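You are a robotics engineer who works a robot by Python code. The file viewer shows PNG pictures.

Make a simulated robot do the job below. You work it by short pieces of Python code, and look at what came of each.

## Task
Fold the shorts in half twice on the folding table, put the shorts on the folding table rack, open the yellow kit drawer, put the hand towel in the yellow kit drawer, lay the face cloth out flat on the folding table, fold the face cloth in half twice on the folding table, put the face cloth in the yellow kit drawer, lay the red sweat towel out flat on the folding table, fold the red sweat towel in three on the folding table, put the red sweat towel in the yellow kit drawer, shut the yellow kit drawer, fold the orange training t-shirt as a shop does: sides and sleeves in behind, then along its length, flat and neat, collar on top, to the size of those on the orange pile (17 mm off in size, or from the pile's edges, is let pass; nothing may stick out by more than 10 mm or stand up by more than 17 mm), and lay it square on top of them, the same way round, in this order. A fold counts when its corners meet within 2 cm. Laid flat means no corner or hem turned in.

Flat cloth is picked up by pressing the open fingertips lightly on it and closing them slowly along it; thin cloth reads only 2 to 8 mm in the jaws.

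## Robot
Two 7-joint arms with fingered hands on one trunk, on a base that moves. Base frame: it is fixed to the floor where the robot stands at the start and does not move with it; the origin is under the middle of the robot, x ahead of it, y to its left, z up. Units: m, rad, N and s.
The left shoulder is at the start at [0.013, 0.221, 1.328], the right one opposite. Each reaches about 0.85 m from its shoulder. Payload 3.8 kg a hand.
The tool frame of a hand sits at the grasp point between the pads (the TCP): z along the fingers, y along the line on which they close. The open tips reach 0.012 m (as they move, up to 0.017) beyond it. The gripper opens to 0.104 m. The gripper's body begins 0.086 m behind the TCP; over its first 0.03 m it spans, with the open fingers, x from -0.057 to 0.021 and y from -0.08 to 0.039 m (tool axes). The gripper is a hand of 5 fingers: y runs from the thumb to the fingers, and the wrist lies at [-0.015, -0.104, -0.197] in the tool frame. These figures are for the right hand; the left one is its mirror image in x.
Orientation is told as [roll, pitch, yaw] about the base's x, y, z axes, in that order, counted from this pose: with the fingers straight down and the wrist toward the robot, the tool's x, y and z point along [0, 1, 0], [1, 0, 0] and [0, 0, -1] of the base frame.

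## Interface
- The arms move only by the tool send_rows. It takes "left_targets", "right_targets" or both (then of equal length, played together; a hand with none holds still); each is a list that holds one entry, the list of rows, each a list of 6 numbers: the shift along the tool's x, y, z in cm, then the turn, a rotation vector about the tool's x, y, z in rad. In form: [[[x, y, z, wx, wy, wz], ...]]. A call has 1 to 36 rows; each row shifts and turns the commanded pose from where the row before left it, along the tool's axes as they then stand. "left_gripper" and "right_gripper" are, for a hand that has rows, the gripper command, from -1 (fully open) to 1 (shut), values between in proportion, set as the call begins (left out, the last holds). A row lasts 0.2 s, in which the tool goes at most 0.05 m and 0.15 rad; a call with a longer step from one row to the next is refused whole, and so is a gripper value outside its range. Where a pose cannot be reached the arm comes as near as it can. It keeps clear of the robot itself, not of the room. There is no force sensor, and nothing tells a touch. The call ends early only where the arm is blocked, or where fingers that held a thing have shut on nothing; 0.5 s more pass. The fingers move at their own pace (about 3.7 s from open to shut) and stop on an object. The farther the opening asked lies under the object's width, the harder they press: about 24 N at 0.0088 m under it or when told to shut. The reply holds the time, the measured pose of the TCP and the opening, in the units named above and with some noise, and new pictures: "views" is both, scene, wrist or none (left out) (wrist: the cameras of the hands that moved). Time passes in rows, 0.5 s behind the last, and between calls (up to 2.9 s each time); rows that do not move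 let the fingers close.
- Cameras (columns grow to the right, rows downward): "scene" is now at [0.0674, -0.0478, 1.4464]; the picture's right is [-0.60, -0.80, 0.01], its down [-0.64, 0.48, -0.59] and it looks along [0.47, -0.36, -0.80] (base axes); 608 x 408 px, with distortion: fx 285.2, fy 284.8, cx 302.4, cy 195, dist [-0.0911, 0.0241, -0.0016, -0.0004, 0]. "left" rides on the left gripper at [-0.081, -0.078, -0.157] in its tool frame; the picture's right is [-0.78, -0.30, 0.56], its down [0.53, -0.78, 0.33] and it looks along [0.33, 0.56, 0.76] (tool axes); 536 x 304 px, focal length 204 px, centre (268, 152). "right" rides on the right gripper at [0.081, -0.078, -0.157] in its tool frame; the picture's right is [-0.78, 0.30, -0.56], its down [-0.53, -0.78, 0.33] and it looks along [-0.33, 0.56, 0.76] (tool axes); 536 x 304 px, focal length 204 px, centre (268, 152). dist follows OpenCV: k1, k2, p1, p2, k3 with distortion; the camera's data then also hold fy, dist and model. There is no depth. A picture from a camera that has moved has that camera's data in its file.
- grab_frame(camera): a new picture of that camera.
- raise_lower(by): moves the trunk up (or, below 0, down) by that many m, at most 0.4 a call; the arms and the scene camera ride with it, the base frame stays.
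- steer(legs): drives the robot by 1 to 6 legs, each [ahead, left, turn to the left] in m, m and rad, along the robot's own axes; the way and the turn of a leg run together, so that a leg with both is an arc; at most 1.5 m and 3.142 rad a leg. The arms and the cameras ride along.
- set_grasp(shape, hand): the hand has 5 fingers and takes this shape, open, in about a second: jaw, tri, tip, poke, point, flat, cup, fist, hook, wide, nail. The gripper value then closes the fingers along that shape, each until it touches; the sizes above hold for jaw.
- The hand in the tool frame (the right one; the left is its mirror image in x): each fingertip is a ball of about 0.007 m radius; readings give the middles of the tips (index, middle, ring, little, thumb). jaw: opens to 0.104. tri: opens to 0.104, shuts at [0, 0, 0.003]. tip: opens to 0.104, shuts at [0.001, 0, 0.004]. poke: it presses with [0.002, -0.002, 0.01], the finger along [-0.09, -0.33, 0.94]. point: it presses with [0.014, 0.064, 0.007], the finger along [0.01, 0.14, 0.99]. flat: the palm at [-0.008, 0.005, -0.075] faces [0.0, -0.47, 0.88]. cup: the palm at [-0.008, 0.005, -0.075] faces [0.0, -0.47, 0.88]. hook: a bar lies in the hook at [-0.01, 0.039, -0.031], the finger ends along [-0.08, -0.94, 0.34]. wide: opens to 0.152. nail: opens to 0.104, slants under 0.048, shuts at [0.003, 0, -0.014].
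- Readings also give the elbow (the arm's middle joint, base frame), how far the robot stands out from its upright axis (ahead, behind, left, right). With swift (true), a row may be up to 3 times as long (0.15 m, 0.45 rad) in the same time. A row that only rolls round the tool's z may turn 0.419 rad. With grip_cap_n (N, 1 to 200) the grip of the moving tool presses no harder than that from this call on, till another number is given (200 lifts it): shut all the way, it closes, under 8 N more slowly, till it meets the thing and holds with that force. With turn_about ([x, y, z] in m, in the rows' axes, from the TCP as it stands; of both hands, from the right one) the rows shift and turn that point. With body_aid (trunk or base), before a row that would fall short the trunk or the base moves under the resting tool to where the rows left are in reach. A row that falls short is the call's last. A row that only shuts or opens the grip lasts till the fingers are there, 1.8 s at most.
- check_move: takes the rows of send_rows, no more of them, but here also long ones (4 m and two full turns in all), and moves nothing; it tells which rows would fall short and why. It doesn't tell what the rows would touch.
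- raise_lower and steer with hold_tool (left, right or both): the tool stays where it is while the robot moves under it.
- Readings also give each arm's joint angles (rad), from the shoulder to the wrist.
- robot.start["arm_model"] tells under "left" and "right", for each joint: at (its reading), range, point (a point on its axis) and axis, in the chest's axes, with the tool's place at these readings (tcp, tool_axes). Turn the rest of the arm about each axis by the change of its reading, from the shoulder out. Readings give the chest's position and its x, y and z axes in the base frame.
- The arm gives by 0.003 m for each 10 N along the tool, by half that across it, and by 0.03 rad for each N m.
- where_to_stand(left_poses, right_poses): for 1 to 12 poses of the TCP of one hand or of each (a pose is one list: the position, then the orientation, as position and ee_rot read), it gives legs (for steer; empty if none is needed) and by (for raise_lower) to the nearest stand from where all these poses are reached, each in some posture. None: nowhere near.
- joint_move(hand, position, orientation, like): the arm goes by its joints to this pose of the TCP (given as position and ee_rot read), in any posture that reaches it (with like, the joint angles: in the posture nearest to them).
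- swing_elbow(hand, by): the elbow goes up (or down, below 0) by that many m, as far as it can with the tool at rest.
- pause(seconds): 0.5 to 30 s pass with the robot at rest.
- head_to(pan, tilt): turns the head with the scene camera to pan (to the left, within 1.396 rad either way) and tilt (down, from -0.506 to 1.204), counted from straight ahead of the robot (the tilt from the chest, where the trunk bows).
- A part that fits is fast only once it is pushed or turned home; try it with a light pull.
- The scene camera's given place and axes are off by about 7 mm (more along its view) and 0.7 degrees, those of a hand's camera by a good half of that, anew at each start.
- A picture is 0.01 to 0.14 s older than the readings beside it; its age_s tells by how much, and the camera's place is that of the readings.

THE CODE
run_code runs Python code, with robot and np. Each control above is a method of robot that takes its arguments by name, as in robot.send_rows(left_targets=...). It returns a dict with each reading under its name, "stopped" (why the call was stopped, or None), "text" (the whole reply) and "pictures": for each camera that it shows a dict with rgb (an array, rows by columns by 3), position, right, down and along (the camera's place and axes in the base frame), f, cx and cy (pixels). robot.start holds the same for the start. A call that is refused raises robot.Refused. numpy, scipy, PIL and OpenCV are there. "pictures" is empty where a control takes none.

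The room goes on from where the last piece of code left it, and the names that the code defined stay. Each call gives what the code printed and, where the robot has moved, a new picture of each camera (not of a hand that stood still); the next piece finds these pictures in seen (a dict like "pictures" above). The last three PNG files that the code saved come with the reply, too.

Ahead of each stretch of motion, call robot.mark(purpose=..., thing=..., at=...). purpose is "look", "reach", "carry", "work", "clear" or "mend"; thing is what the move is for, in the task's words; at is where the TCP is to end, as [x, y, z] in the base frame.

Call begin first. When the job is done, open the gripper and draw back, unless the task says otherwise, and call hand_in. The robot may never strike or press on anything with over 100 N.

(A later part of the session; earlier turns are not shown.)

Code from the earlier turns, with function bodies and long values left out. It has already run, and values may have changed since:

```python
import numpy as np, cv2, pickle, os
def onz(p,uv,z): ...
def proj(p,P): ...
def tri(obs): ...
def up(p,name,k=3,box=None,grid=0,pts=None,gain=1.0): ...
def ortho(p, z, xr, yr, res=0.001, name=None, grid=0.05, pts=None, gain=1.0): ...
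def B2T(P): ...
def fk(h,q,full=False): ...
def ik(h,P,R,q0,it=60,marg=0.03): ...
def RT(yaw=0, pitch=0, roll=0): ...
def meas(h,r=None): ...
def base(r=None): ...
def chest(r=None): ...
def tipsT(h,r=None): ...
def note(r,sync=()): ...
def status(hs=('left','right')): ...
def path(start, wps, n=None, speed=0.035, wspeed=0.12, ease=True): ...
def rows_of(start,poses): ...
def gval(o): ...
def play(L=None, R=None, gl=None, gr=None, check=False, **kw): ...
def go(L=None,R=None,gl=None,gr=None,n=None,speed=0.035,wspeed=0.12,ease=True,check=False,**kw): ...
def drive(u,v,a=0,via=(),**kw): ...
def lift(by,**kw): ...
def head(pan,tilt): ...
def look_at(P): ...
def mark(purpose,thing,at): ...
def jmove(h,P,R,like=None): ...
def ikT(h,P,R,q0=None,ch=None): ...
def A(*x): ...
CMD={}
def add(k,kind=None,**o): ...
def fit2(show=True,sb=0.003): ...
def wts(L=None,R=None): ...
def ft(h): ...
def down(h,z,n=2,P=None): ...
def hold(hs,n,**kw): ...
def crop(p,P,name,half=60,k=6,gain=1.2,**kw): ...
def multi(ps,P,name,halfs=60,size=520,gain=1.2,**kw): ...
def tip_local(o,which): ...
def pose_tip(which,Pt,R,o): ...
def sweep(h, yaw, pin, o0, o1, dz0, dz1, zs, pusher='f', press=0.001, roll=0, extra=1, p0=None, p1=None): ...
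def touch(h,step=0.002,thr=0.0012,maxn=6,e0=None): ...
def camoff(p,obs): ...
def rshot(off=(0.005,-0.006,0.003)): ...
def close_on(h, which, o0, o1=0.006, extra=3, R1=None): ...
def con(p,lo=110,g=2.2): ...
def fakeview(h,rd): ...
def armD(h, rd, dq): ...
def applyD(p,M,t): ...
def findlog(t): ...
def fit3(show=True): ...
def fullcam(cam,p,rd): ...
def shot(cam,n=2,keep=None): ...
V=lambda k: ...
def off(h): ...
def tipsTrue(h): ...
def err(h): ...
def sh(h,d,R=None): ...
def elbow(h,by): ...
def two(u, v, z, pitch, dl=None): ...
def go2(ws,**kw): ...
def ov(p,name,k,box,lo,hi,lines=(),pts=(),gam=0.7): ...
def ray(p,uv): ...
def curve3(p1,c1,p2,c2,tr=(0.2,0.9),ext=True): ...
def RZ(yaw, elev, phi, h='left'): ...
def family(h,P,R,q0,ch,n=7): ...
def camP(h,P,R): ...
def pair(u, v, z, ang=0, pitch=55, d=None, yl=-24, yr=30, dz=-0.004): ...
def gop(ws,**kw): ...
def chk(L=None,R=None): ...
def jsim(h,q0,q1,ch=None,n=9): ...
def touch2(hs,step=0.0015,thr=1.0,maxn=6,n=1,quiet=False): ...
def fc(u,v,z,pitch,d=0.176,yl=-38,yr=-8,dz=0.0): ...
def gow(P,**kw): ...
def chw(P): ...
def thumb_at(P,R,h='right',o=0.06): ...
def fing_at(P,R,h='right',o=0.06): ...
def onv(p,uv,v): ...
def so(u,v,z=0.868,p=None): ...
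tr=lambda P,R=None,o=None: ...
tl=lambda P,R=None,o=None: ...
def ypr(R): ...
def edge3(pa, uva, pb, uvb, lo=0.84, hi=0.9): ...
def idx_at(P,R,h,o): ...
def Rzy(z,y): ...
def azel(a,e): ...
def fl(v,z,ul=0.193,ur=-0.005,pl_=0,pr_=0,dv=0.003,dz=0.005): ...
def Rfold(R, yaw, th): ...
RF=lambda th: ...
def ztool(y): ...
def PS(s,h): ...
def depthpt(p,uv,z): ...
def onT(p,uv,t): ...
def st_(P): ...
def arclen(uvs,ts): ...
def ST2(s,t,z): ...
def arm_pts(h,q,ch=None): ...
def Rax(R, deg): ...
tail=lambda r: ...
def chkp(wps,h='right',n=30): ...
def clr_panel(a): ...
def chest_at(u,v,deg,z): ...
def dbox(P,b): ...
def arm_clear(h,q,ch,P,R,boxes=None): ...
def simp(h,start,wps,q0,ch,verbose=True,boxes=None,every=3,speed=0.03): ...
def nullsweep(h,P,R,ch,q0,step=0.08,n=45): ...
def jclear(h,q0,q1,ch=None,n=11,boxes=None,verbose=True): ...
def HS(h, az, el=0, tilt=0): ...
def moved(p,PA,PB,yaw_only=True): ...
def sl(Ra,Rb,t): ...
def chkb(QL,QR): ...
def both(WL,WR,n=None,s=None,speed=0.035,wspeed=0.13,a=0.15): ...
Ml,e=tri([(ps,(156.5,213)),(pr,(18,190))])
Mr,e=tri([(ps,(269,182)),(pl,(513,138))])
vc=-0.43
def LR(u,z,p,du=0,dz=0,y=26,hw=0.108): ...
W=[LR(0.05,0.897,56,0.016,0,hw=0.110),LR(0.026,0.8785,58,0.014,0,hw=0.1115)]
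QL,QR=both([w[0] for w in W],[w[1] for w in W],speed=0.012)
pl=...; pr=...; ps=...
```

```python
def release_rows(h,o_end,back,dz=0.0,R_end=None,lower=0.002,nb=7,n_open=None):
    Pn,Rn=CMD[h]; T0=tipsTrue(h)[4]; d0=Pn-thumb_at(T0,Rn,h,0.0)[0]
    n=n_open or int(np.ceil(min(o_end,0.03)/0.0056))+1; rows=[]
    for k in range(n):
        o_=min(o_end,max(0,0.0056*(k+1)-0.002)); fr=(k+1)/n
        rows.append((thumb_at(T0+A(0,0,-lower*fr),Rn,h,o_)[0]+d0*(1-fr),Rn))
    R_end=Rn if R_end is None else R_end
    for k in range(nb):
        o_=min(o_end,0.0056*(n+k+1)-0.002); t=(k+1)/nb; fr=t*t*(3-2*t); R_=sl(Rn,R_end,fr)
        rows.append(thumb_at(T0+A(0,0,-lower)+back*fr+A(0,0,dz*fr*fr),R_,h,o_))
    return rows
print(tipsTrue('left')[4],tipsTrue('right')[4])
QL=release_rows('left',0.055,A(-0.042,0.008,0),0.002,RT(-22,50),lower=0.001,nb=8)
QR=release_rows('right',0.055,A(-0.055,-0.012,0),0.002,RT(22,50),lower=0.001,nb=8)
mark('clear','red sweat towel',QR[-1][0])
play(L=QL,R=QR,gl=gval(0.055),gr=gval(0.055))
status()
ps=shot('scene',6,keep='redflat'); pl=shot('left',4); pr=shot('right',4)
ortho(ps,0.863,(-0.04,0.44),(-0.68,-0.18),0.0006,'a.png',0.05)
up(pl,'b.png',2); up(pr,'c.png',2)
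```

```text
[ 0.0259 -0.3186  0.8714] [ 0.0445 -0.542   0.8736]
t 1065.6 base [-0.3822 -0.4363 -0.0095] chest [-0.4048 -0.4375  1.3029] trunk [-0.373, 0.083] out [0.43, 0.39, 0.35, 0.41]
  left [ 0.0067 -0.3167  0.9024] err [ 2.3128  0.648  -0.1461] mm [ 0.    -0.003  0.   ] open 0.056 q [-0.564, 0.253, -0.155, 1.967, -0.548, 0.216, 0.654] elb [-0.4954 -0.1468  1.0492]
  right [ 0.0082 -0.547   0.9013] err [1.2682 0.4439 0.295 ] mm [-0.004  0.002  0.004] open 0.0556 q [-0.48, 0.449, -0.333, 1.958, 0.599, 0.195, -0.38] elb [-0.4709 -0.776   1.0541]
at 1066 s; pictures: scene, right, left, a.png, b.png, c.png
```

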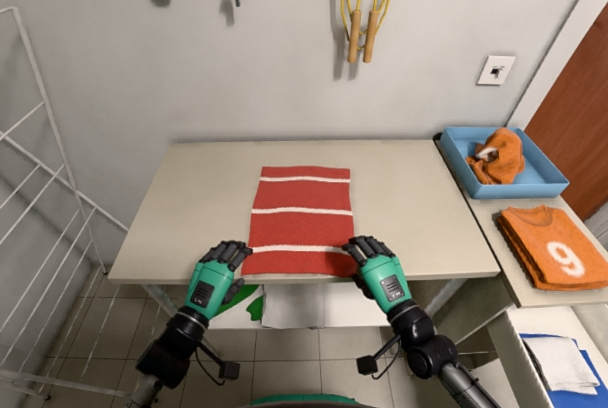

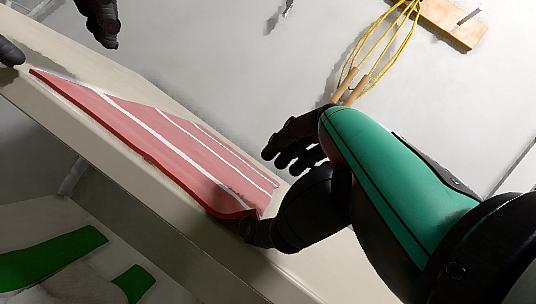

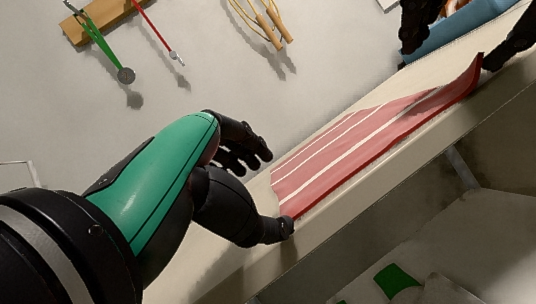

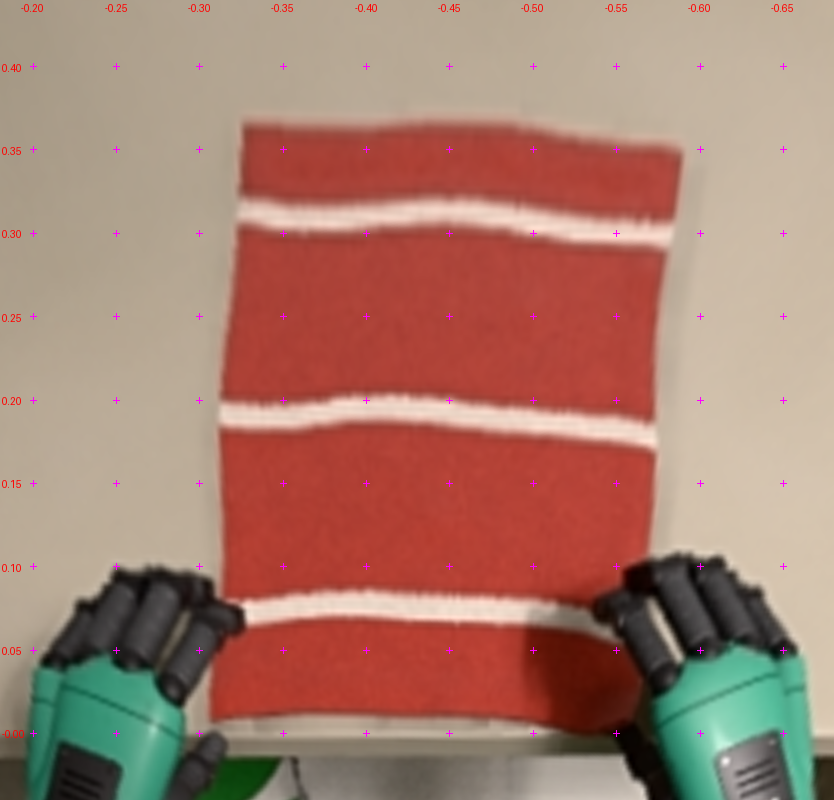

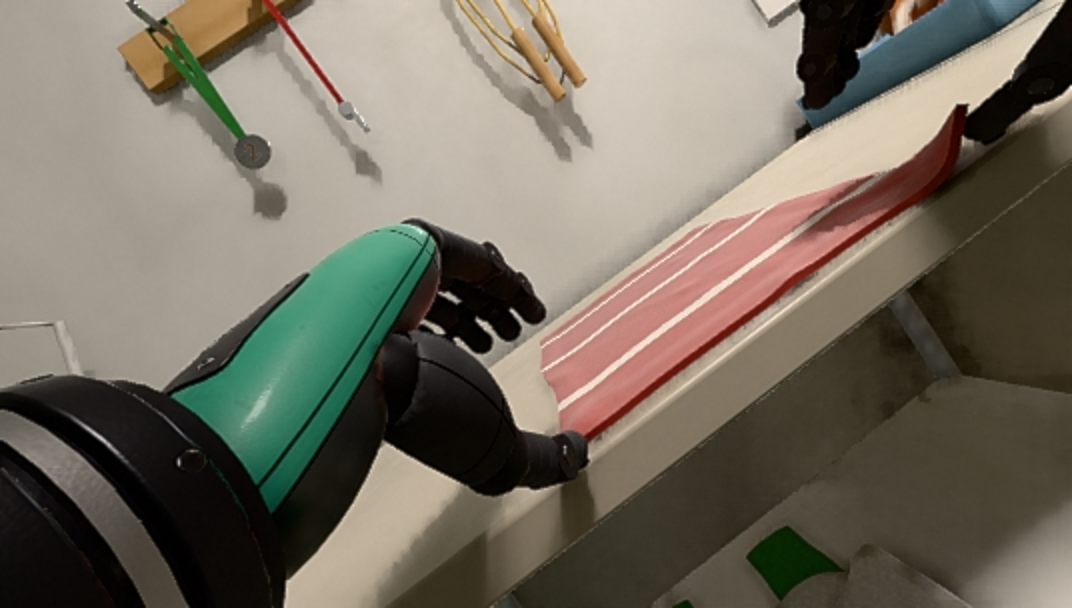

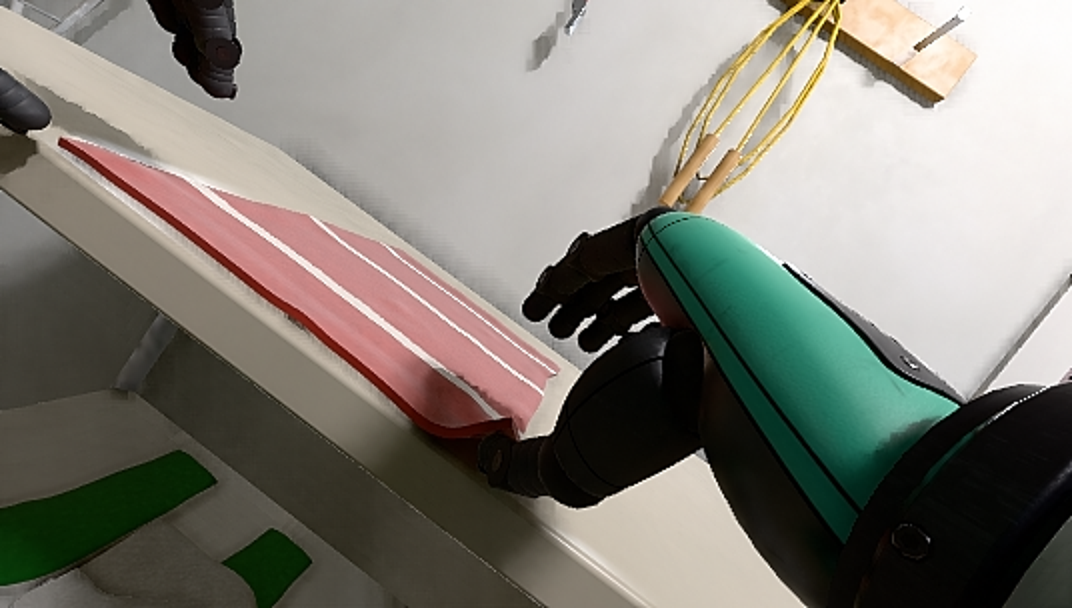

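```python
import inspect
status(['left','right'])
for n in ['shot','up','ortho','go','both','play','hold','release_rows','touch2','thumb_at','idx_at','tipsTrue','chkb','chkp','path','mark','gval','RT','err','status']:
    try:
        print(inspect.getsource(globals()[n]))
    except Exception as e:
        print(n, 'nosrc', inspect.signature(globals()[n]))
```

```text
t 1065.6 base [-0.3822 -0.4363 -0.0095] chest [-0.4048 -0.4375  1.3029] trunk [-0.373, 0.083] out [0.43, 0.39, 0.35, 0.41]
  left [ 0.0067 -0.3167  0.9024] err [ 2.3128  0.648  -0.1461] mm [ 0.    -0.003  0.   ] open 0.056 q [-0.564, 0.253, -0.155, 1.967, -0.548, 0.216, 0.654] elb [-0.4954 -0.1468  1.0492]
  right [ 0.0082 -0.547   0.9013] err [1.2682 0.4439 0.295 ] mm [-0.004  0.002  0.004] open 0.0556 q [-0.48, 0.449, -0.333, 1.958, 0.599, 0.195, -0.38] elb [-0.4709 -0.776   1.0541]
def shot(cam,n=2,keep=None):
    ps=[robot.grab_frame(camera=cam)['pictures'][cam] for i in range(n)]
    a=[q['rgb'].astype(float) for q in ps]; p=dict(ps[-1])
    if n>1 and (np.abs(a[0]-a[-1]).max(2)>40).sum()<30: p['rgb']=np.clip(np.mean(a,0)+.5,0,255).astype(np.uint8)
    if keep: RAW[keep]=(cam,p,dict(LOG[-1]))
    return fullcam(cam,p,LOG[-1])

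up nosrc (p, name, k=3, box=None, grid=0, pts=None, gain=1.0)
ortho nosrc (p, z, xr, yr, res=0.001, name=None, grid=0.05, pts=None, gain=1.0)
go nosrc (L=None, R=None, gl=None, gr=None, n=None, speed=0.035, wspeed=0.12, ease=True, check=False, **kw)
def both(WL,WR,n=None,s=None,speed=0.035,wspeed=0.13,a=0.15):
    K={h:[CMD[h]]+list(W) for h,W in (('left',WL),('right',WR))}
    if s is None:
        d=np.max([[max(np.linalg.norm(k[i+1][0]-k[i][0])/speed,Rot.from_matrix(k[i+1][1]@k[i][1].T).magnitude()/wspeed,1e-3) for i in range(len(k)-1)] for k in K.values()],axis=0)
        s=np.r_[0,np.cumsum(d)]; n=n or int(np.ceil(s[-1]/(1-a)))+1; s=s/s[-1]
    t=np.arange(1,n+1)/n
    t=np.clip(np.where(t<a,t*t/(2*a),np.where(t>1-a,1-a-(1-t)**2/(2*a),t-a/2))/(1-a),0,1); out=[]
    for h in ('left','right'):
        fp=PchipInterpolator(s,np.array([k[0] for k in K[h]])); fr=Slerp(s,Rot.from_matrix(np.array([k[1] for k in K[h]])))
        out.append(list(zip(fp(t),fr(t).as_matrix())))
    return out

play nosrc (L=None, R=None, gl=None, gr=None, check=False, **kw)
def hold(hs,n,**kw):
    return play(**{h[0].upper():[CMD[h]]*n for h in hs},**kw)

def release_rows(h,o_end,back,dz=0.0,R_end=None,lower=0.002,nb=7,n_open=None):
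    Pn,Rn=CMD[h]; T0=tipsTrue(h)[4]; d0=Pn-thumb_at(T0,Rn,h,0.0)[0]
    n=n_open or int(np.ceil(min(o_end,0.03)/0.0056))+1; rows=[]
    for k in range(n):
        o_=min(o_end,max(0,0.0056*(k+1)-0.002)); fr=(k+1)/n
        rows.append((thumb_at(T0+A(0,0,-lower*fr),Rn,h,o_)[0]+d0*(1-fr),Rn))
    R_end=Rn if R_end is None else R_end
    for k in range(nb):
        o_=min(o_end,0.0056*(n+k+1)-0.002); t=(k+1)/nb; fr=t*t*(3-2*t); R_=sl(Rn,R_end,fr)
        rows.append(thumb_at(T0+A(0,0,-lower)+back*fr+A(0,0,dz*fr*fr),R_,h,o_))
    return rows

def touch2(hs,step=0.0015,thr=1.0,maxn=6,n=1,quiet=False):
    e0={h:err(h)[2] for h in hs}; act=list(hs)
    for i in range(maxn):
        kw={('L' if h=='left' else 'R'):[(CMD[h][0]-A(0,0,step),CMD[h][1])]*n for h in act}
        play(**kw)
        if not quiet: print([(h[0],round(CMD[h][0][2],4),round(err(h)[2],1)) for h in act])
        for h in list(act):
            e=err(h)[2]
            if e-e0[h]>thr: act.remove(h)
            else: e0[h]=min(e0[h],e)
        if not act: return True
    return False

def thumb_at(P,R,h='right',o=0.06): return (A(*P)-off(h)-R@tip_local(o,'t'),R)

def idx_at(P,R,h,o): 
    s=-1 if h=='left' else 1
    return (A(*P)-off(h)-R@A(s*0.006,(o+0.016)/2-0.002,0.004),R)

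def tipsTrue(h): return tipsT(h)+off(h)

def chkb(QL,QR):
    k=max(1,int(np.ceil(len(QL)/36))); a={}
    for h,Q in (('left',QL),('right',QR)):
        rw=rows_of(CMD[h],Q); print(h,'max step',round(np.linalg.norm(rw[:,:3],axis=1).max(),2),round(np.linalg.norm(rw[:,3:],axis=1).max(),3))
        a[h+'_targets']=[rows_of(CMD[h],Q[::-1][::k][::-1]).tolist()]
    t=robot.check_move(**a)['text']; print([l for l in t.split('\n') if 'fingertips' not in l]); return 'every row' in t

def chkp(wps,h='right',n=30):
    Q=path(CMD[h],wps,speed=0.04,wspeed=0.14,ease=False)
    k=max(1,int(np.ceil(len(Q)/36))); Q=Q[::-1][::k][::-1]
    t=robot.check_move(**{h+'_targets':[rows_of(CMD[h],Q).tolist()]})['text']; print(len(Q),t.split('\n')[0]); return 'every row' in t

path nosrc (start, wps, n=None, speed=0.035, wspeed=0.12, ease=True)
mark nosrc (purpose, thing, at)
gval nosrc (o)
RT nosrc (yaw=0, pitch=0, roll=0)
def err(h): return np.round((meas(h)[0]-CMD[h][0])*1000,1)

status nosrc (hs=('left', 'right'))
at 1066 s; pictures: none, as the robot has not moved
```

```python
s=shot('scene',2); r=shot('right',2); l=shot('left',2)
up(s,'s.png',k=2)
up(r,'r.png',k=2)
up(l,'l.png',k=2)
print(tipsTrue('left'));print(tipsTrue('right'))
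```

```text
[[ 0.0265 -0.3327  0.9251]
 [ 0.0325 -0.3168  0.9255]
 [ 0.0369 -0.3     0.9285]
 [ 0.0346 -0.2839  0.937 ]
 [-0.0139 -0.3097  0.8717]]
[[ 0.031  -0.5308  0.9276]
 [ 0.0384 -0.5457  0.9282]
 [ 0.0408 -0.5625  0.9301]
 [ 0.0402 -0.5792  0.94  ]
 [-0.0098 -0.5531  0.8743]]
at 1066 s; pictures: s.png, r.png, l.png
```

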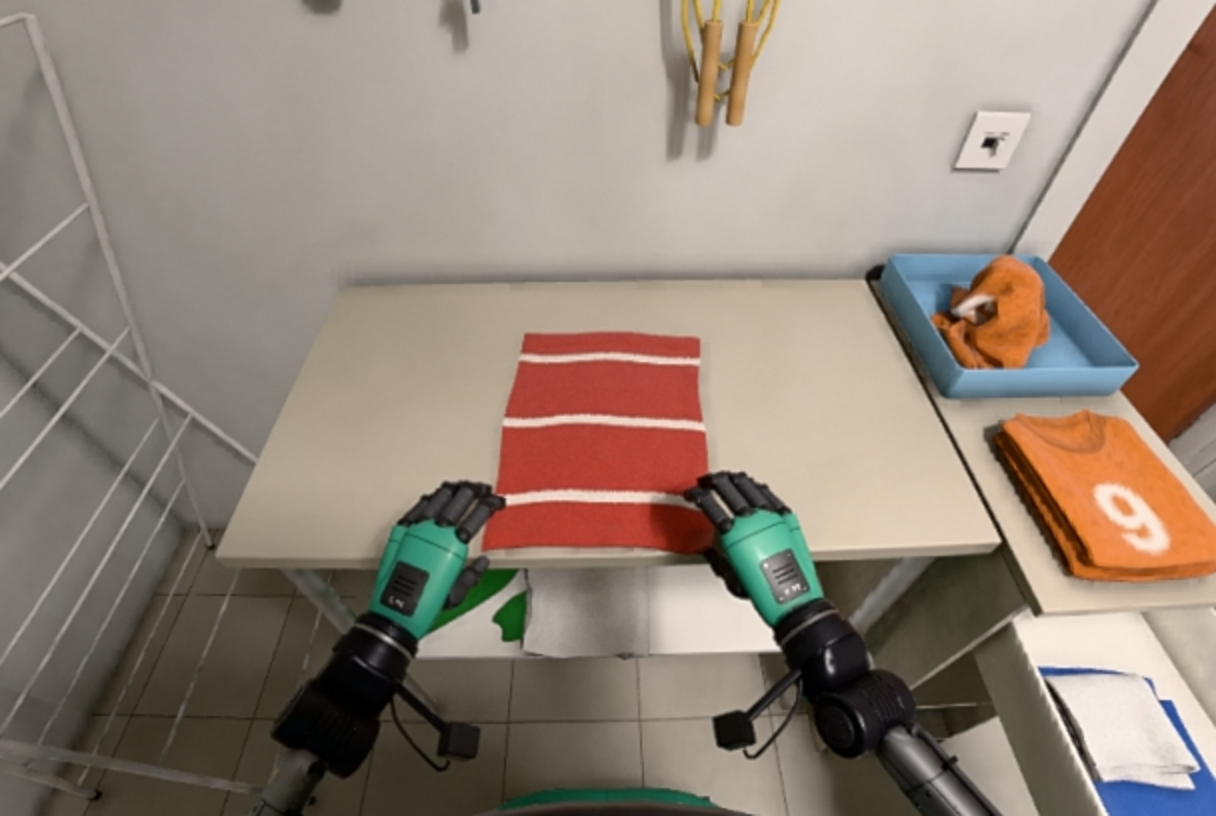

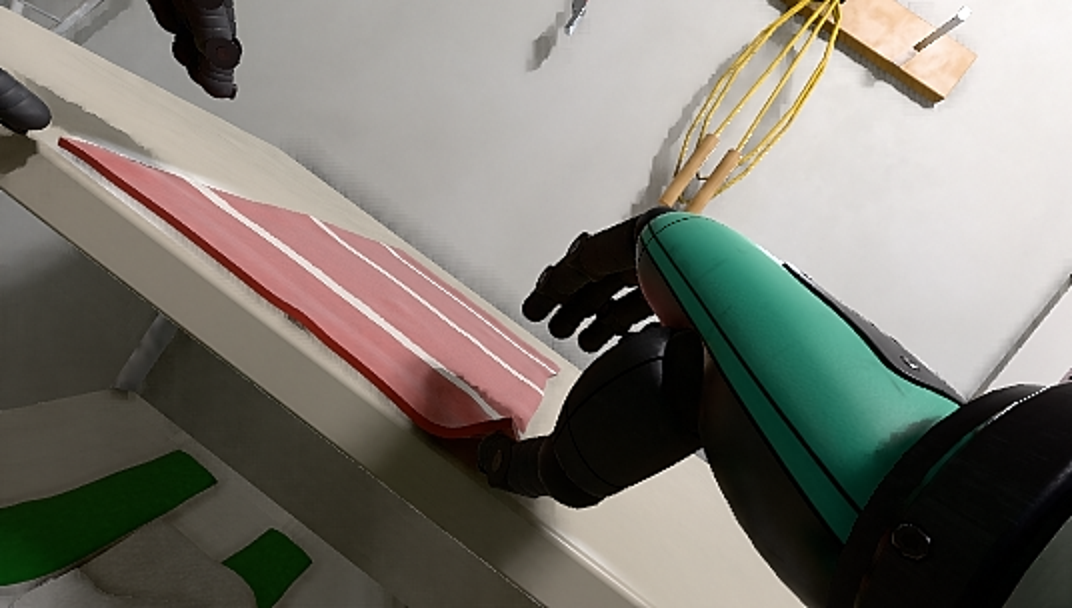

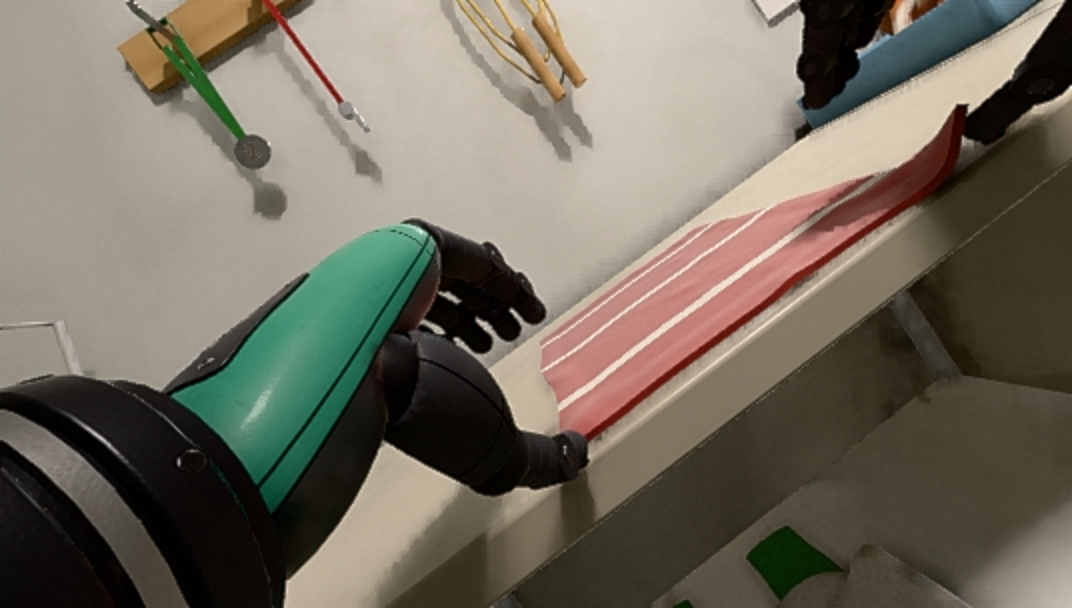

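```python
mark('clear','red sweat towel',A(0.005,-0.44,0.86))
oL,oR=0.056,0.0556
RL=RT(-22,55); RR=RT(22,55)
WL=[thumb_at(A(-0.024,-0.312,0.868),RT(-22,51),'left',oL),thumb_at(A(-0.022,-0.316,0.848),RT(-22,54),'left',oL),thumb_at(A(-0.013,-0.319,0.836),RL,'left',oL)]
WR=[thumb_at(A(-0.028,-0.558,0.868),RT(22,51),'right',oR),thumb_at(A(-0.026,-0.559,0.848),RT(22,54),'right',oR),thumb_at(A(-0.017,-0.558,0.838),RR,'right',oR)]
QL,QR=both(WL,WR,n=7)
if chkb(QL,QR):
    play(L=QL,R=QR)
status(['left','right'])
print(tipsTrue('left'));print(tipsTrue('right'))
s=shot('scene',2,keep='redflat2'); r=shot('right',2); l=shot('left',2)
up(s,'s.png',k=4,box=(200,140,410,310))
up(r,'r.png',k=2)
up(l,'l.png',k=2)
```

```text
left max step 0.97 0.024
right max step 1.03 0.024
['every row is in reach']
t 1067.2 base [-0.3822 -0.4363 -0.0095] chest [-0.4043 -0.4376  1.3029] trunk [-0.373, 0.083] out [0.43, 0.39, 0.34, 0.43]
  left [ 0.0069 -0.3251  0.8683] err [ 1.6643 -0.0636  0.1536] mm [-0.004  0.004 -0.002] open 0.056 q [-0.52, 0.11, -0.11, 1.765, -0.536, 0.456, 0.541] elb [-0.4869 -0.1868  1.038 ]
  right [-0.0001 -0.5531  0.8663] err [ 1.7683 -0.4008 -0.022 ] mm [-0.004 -0.002 -0.   ] open 0.0554 q [-0.415, 0.504, -0.445, 1.765, 0.552, 0.473, -0.291] elb [-0.4526 -0.7884  1.0539]
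[[ 0.0248 -0.3405  0.8931]
 [ 0.0308 -0.3246  0.8933]
 [ 0.035  -0.3077  0.896 ]
 [ 0.0322 -0.2913  0.9038]
 [-0.0115 -0.3195  0.836 ]]
[[ 0.0207 -0.5379  0.8946]
 [ 0.0279 -0.5529  0.8954]
 [ 0.0301 -0.5697  0.8968]
 [ 0.0287 -0.5867  0.9061]
 [-0.0155 -0.5582  0.8374]]
at 1067 s; pictures: scene, right, left, s.png, r.png, l.png
```

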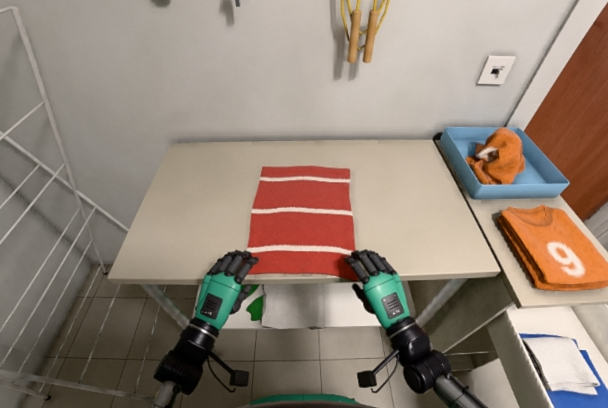

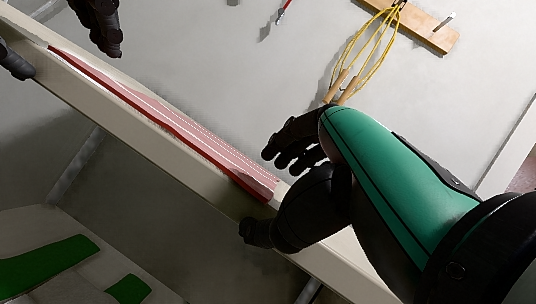

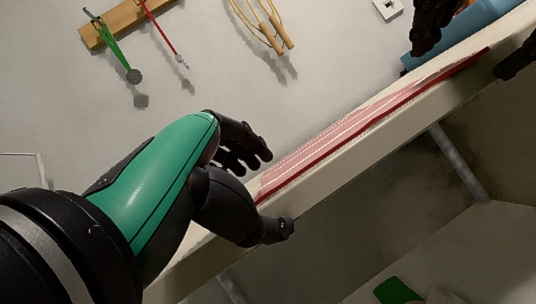

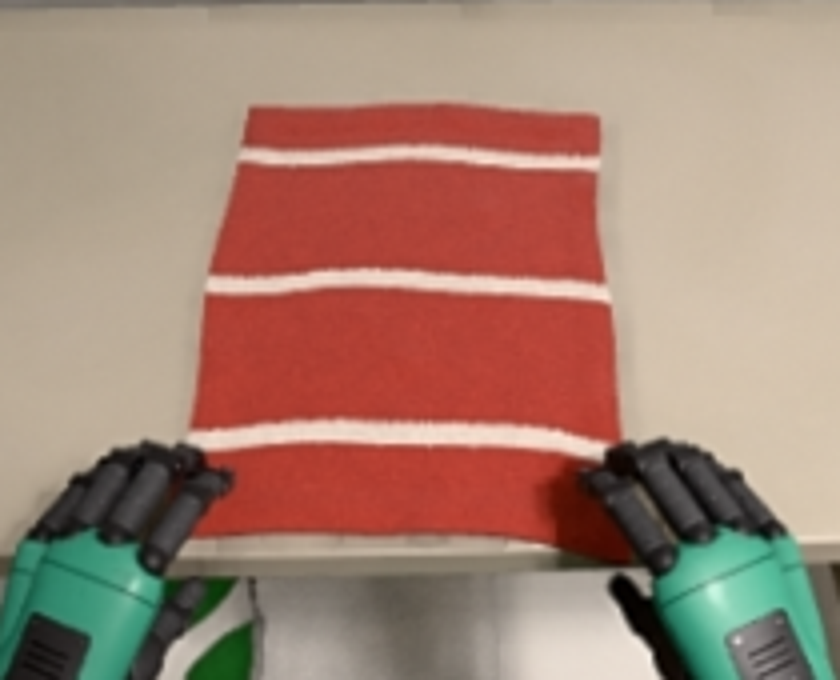

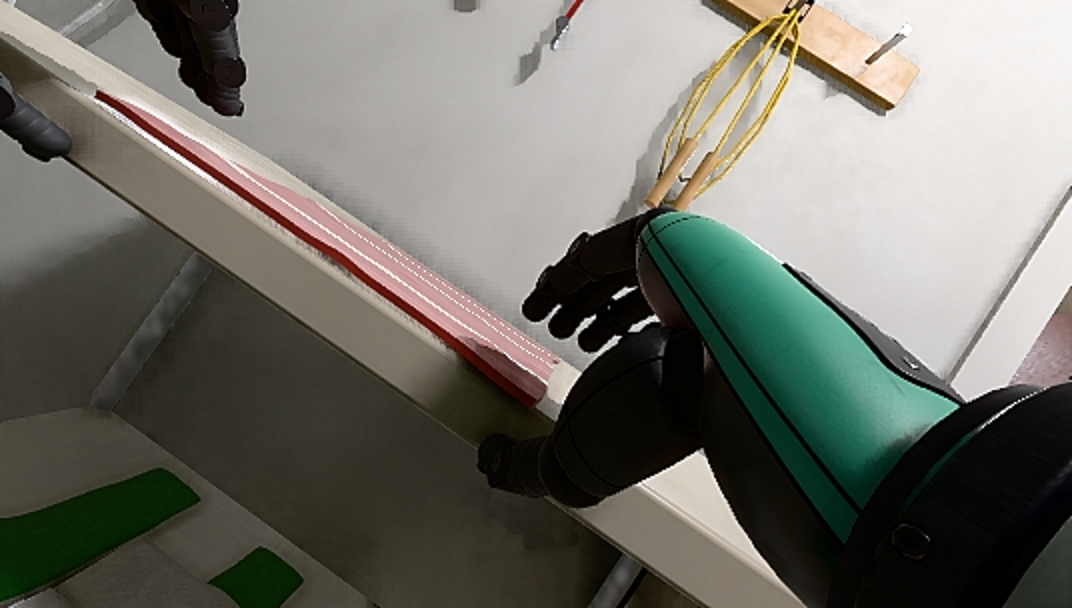

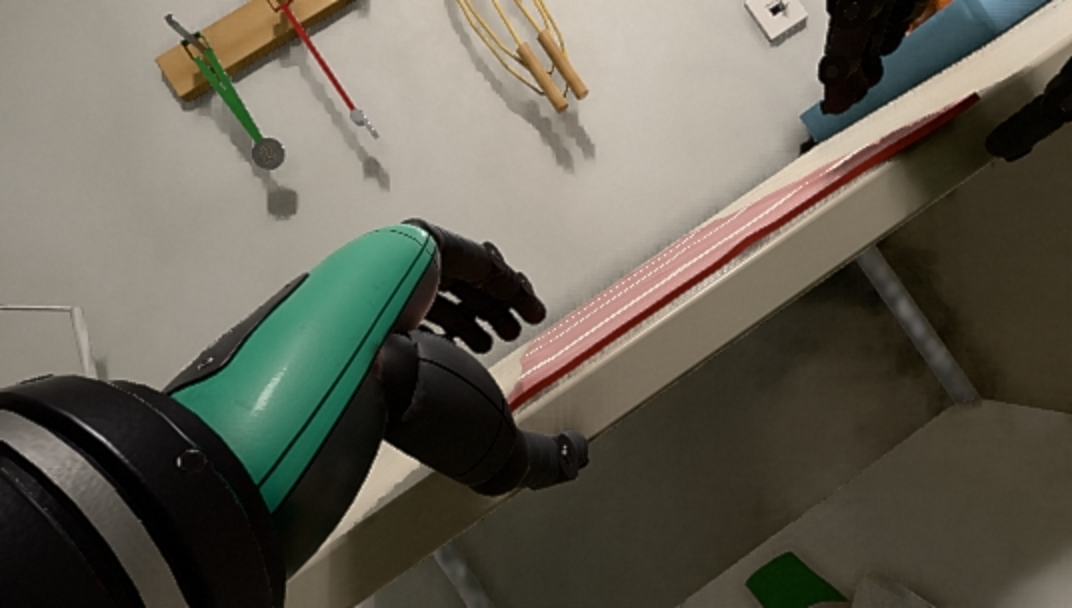

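```python
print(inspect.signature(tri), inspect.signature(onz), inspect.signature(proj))
print('NR',tri([(r,(536/2,404/2)),(l,(978/2,97/2))]))
print('NL',tri([(r,(96/2,95/2)),(l,(510/2,404/2))]))
ortho(s,0.864,(-0.05,0.42),(-0.65,-0.23),0.0005,'o.png',0.05)
```

```text
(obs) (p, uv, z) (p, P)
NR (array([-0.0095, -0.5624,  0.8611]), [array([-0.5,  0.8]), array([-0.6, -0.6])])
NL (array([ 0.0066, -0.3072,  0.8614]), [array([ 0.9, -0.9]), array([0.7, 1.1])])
at 1067 s; pictures: o.png
```

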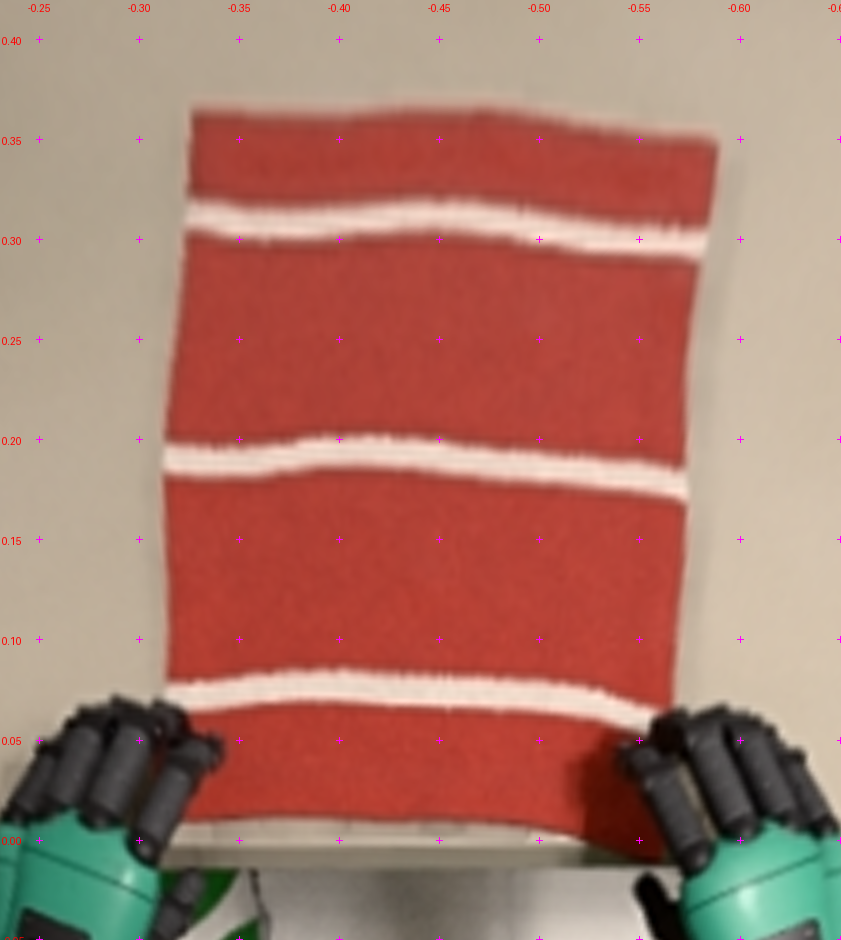

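```python
mark('reach','red sweat towel',A(0.0,-0.44,0.862))
WL=[idx_at(A(0.0265,-0.3385,0.882),RL,'left',oL),idx_at(A(0.0265,-0.338,0.8725),RL,'left',oL)]
WR=[idx_at(A(0.013,-0.535,0.882),RR,'right',oR),idx_at(A(0.0115,-0.534,0.8725),RR,'right',oR)]
QL,QR=both(WL,WR,n=4)
play(L=QL,R=QR)
print(err('left'),err('right'))
print(tipsTrue('left'));print(tipsTrue('right'))
touch2(['left','right'],step=0.0015,thr=0.7,maxn=3)
print(tipsTrue('left'));print(tipsTrue('right'))
r=shot('right',2); l=shot('left',2)
up(r,'r.png',k=4,box=(170,110,350,270))
up(l,'l.png',k=4,box=(190,110,370,270))
```

```text
[1.4 0.1 0.2] [1.7 0.1 0.1]
[[ 0.028  -0.338   0.8731]
 [ 0.0339 -0.3221  0.8733]
 [ 0.0381 -0.3052  0.876 ]
 [ 0.0353 -0.2888  0.8838]
 [-0.0073 -0.3174  0.8166]]
[[ 0.0132 -0.5343  0.8732]
 [ 0.0204 -0.5493  0.8739]
 [ 0.0226 -0.5661  0.8754]
 [ 0.0212 -0.5832  0.8846]
 [-0.023  -0.5547  0.8159]]
[('l', np.float64(0.8466), np.float64(-0.1)), ('r', np.float64(0.8433), np.float64(-0.1))]
[('l', np.float64(0.8451), np.float64(0.7)), ('r', np.float64(0.8418), np.float64(0.1))]
[('r', np.float64(0.8403), np.float64(0.6))]
[[ 0.0281 -0.3382  0.8705]
 [ 0.0341 -0.3222  0.8707]
 [ 0.0383 -0.3054  0.8734]
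 [ 0.0355 -0.289   0.8812]
 [-0.0071 -0.3175  0.814 ]]
[[ 0.0131 -0.5347  0.8691]
 [ 0.0204 -0.5497  0.8699]
 [ 0.0226 -0.5665  0.8713]
 [ 0.0212 -0.5835  0.8806]
 [-0.0232 -0.5551  0.812 ]]
at 1070 s; pictures: scene, right, left, r.png, l.png
```

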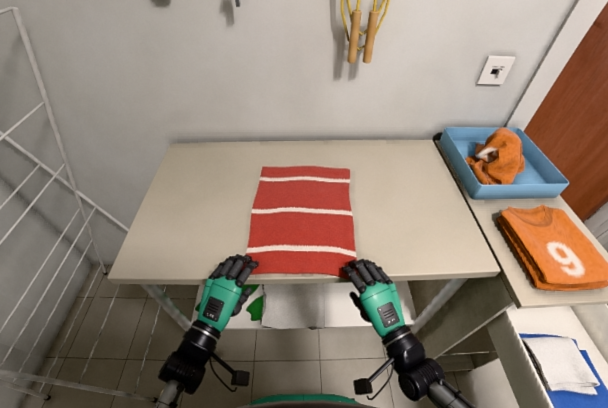

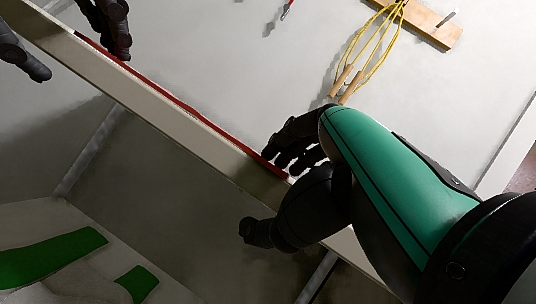

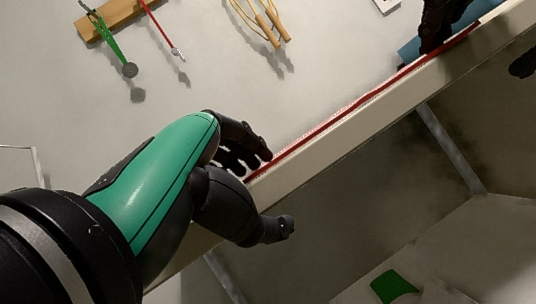

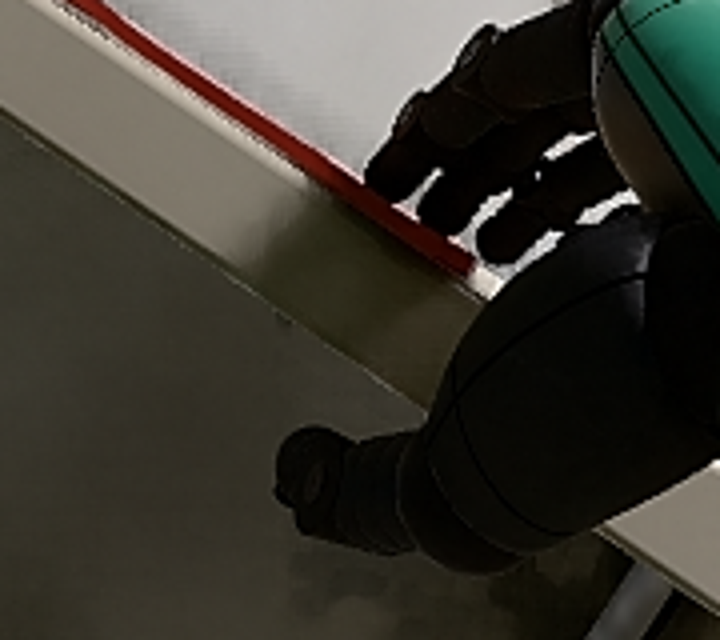

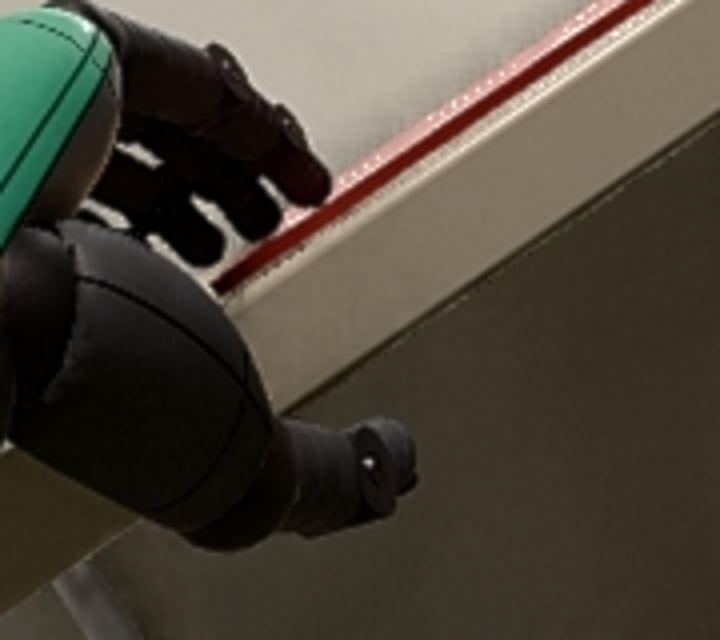

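```python
mark('reach','red sweat towel',A(-0.005,-0.44,0.862))
WL=[(CMD['left'][0]+A(-0.028,0.003,-0.0005),RL)]
WR=[(CMD['right'][0]+A(-0.0135,-0.003,-0.0005),RR)]
QL,QR=both(WL,WR,n=5)
play(L=QL,R=QR)
print(err('left'),err('right'))
print(tipsTrue('left'));print(tipsTrue('right'))
r=shot('right',2); l=shot('left',2); s=shot('scene',2)
up(r,'r.png',k=2)
up(l,'l.png',k=2)
ortho(s,0.864,(-0.05,0.42),(-0.65,-0.23),0.0006,'o.png',0.05)
```

```text
[1.5 0.6 0.5] [1.6 0.2 0.7]
[[-0.     -0.3346  0.8699]
 [ 0.0064 -0.3195  0.8709]
 [ 0.0102 -0.3018  0.8729]
 [ 0.0073 -0.2854  0.8807]
 [-0.0352 -0.3139  0.8135]]
[[ 0.0008 -0.5367  0.869 ]
 [ 0.0076 -0.5514  0.8688]
 [ 0.009  -0.569   0.8709]
 [ 0.0076 -0.5861  0.8802]
 [-0.0366 -0.5576  0.8115]]
at 1071 s; pictures: scene, right, left, r.png, l.png, o.png
```

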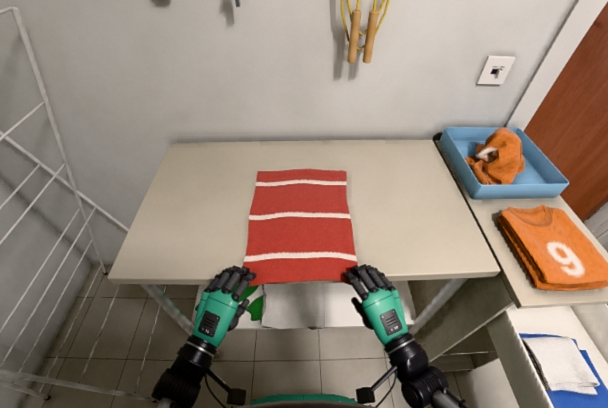

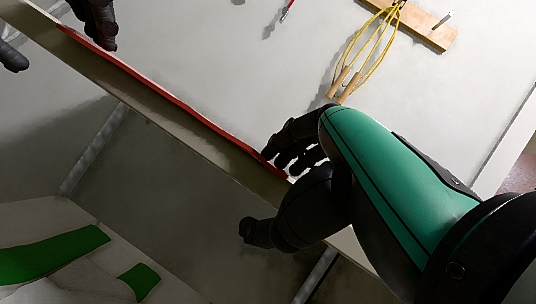

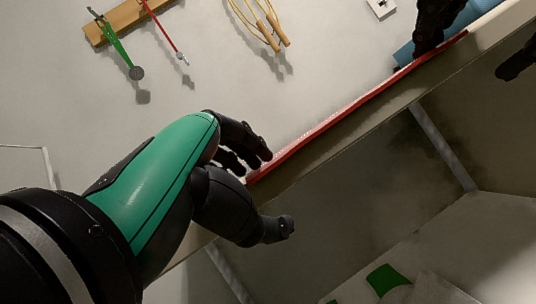

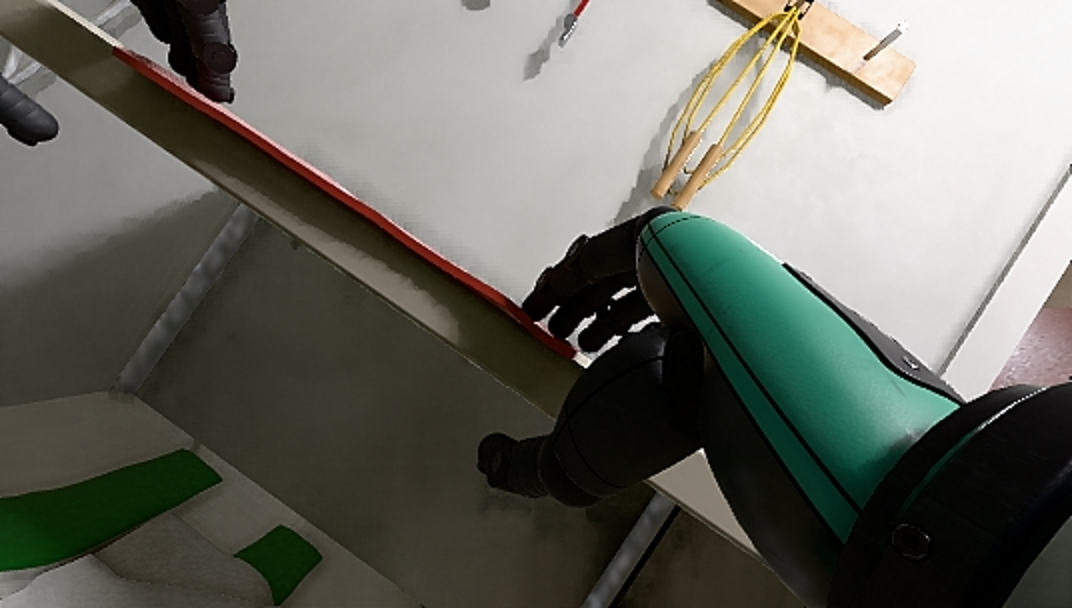

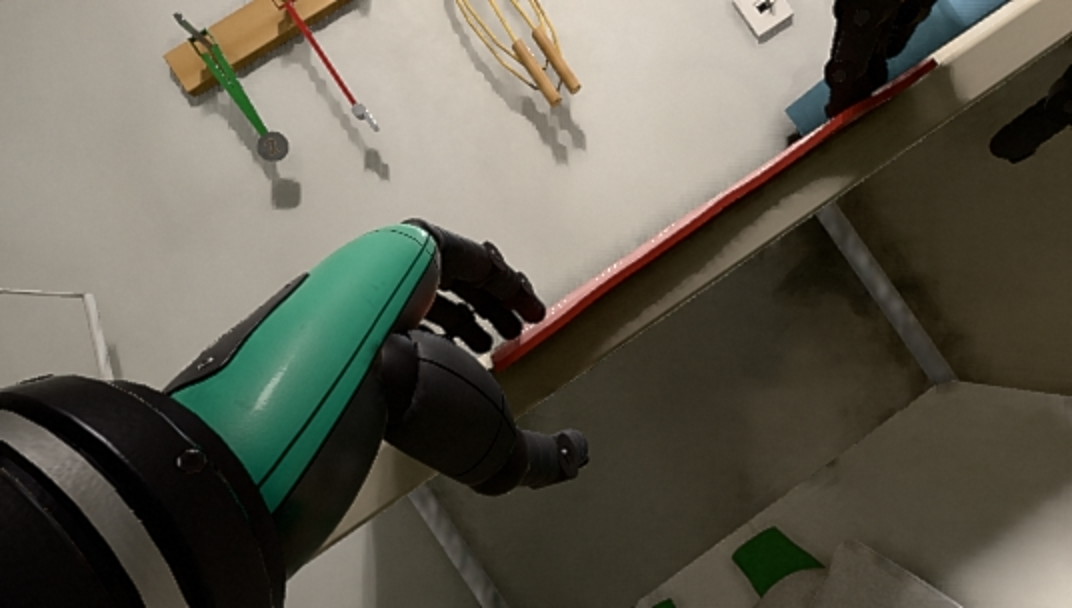

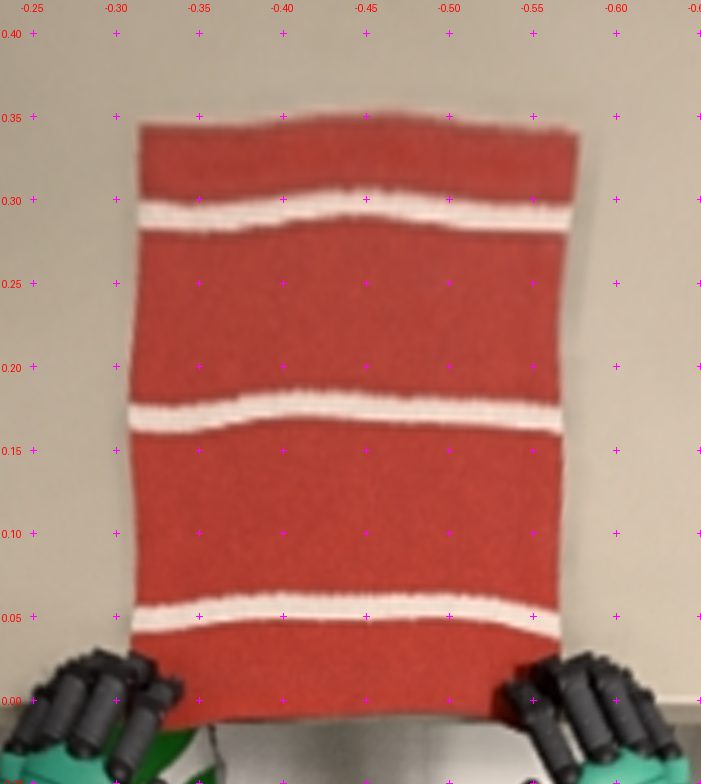

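```python
def pinch_rows(h,I_end,R_,o0,o_end=0.003,liftz=0.004,pre=None):
    # fingers stay about fixed (a little lifted) while the thumb comes up
    I0=tipsTrue(h)[0]; d0=CMD[h][0]-idx_at(I0,CMD[h][1],h,o0)[0]; R0=CMD[h][1]
    n=int(np.ceil((o0-o_end)/0.0056))+1; rows=[]
    for k in range(n):
        o_=max(o_end,o0-max(0,0.0056*(k+1)-0.001)); t=(k+1)/n
        fr=np.clip((t-0.15)/0.5,0,1); fr=fr*fr*(3-2*fr)
        I=I0+(A(*I_end)-I0)*fr+A(0,0,liftz*min(1,t*6)*min(1,(1-t)*4))
        Rk=sl(R0,R_,fr)
        rows.append((idx_at(I,Rk,h,o_)[0]+d0*(1-min(1,t*4)),Rk))
    return rows
play(L=[(CMD['left'][0]+A(-0.004,0,-0.0005),RL),(CMD['left'][0]+A(-0.007,0,-0.0005),RL)],R=[(CMD['right'][0]+A(-0.001,0,0),RR),(CMD['right'][0]+A(-0.002,0,0),RR)])
QL=pinch_rows('left',A(-0.004,-0.3345,0.8725),RL,oL); QR=pinch_rows('right',A(-0.004,-0.5355,0.8725),RR,oR)
print(len(QL),len(QR), QL[-1][0]+off('left')+RL@tip_local(0.003,'t'), QR[-1][0]+off('right')+RR@tip_local(0.003,'t'))
n=max(len(QL),len(QR))+1
QL+= [QL[-1]]*(n-len(QL)); QR+=[QR[-1]]*(n-len(QR))
play(L=QL,R=QR,gl=1,gr=1)
status(['left','right'])
print(tipsTrue('left'));print(tipsTrue('right'))
r=shot('right',2); l=shot('left',2); s=shot('scene',2)
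up(r,'r.png',k=2)
up(l,'l.png',k=2)
```

```text
11 11 [-0.0119 -0.3248  0.8594] [-0.0119 -0.5452  0.8594]
t 1075.2 base [-0.3822 -0.4363 -0.0095] chest [-0.4051 -0.4377  1.3025] trunk [-0.373, 0.083] out [0.4, 0.39, 0.34, 0.43]
  left [-0.006  -0.325   0.8712] err [ 1.5456 -0.0926  1.4608] mm [-0.003  0.001 -0.002] open 0.0 q [-0.557, 0.148, -0.134, 1.796, -0.436, 0.449, 0.459] elb [-0.4961 -0.176   1.0429]
  right [-0.0097 -0.5453  0.8674] err [ 1.255  -0.0221  0.9343] mm [-0.004 -0.002 -0.   ] open 0.0 q [-0.435, 0.501, -0.459, 1.784, 0.574, 0.48, -0.335] elb [-0.4585 -0.7874  1.055 ]
[[-0.0053 -0.3341  0.8696]
 [ 0.0032 -0.3177  0.8689]
 [ 0.0035 -0.2997  0.8703]
 [ 0.001  -0.283   0.8781]
 [-0.0101 -0.3241  0.8603]]
[[-0.0037 -0.5347  0.8707]
 [ 0.0021 -0.5517  0.8719]
 [ 0.0027 -0.57    0.869 ]
 [-0.0014 -0.5875  0.8785]
 [-0.0087 -0.5441  0.8607]]
at 1075 s; pictures: scene, right, left, r.png, l.png
```

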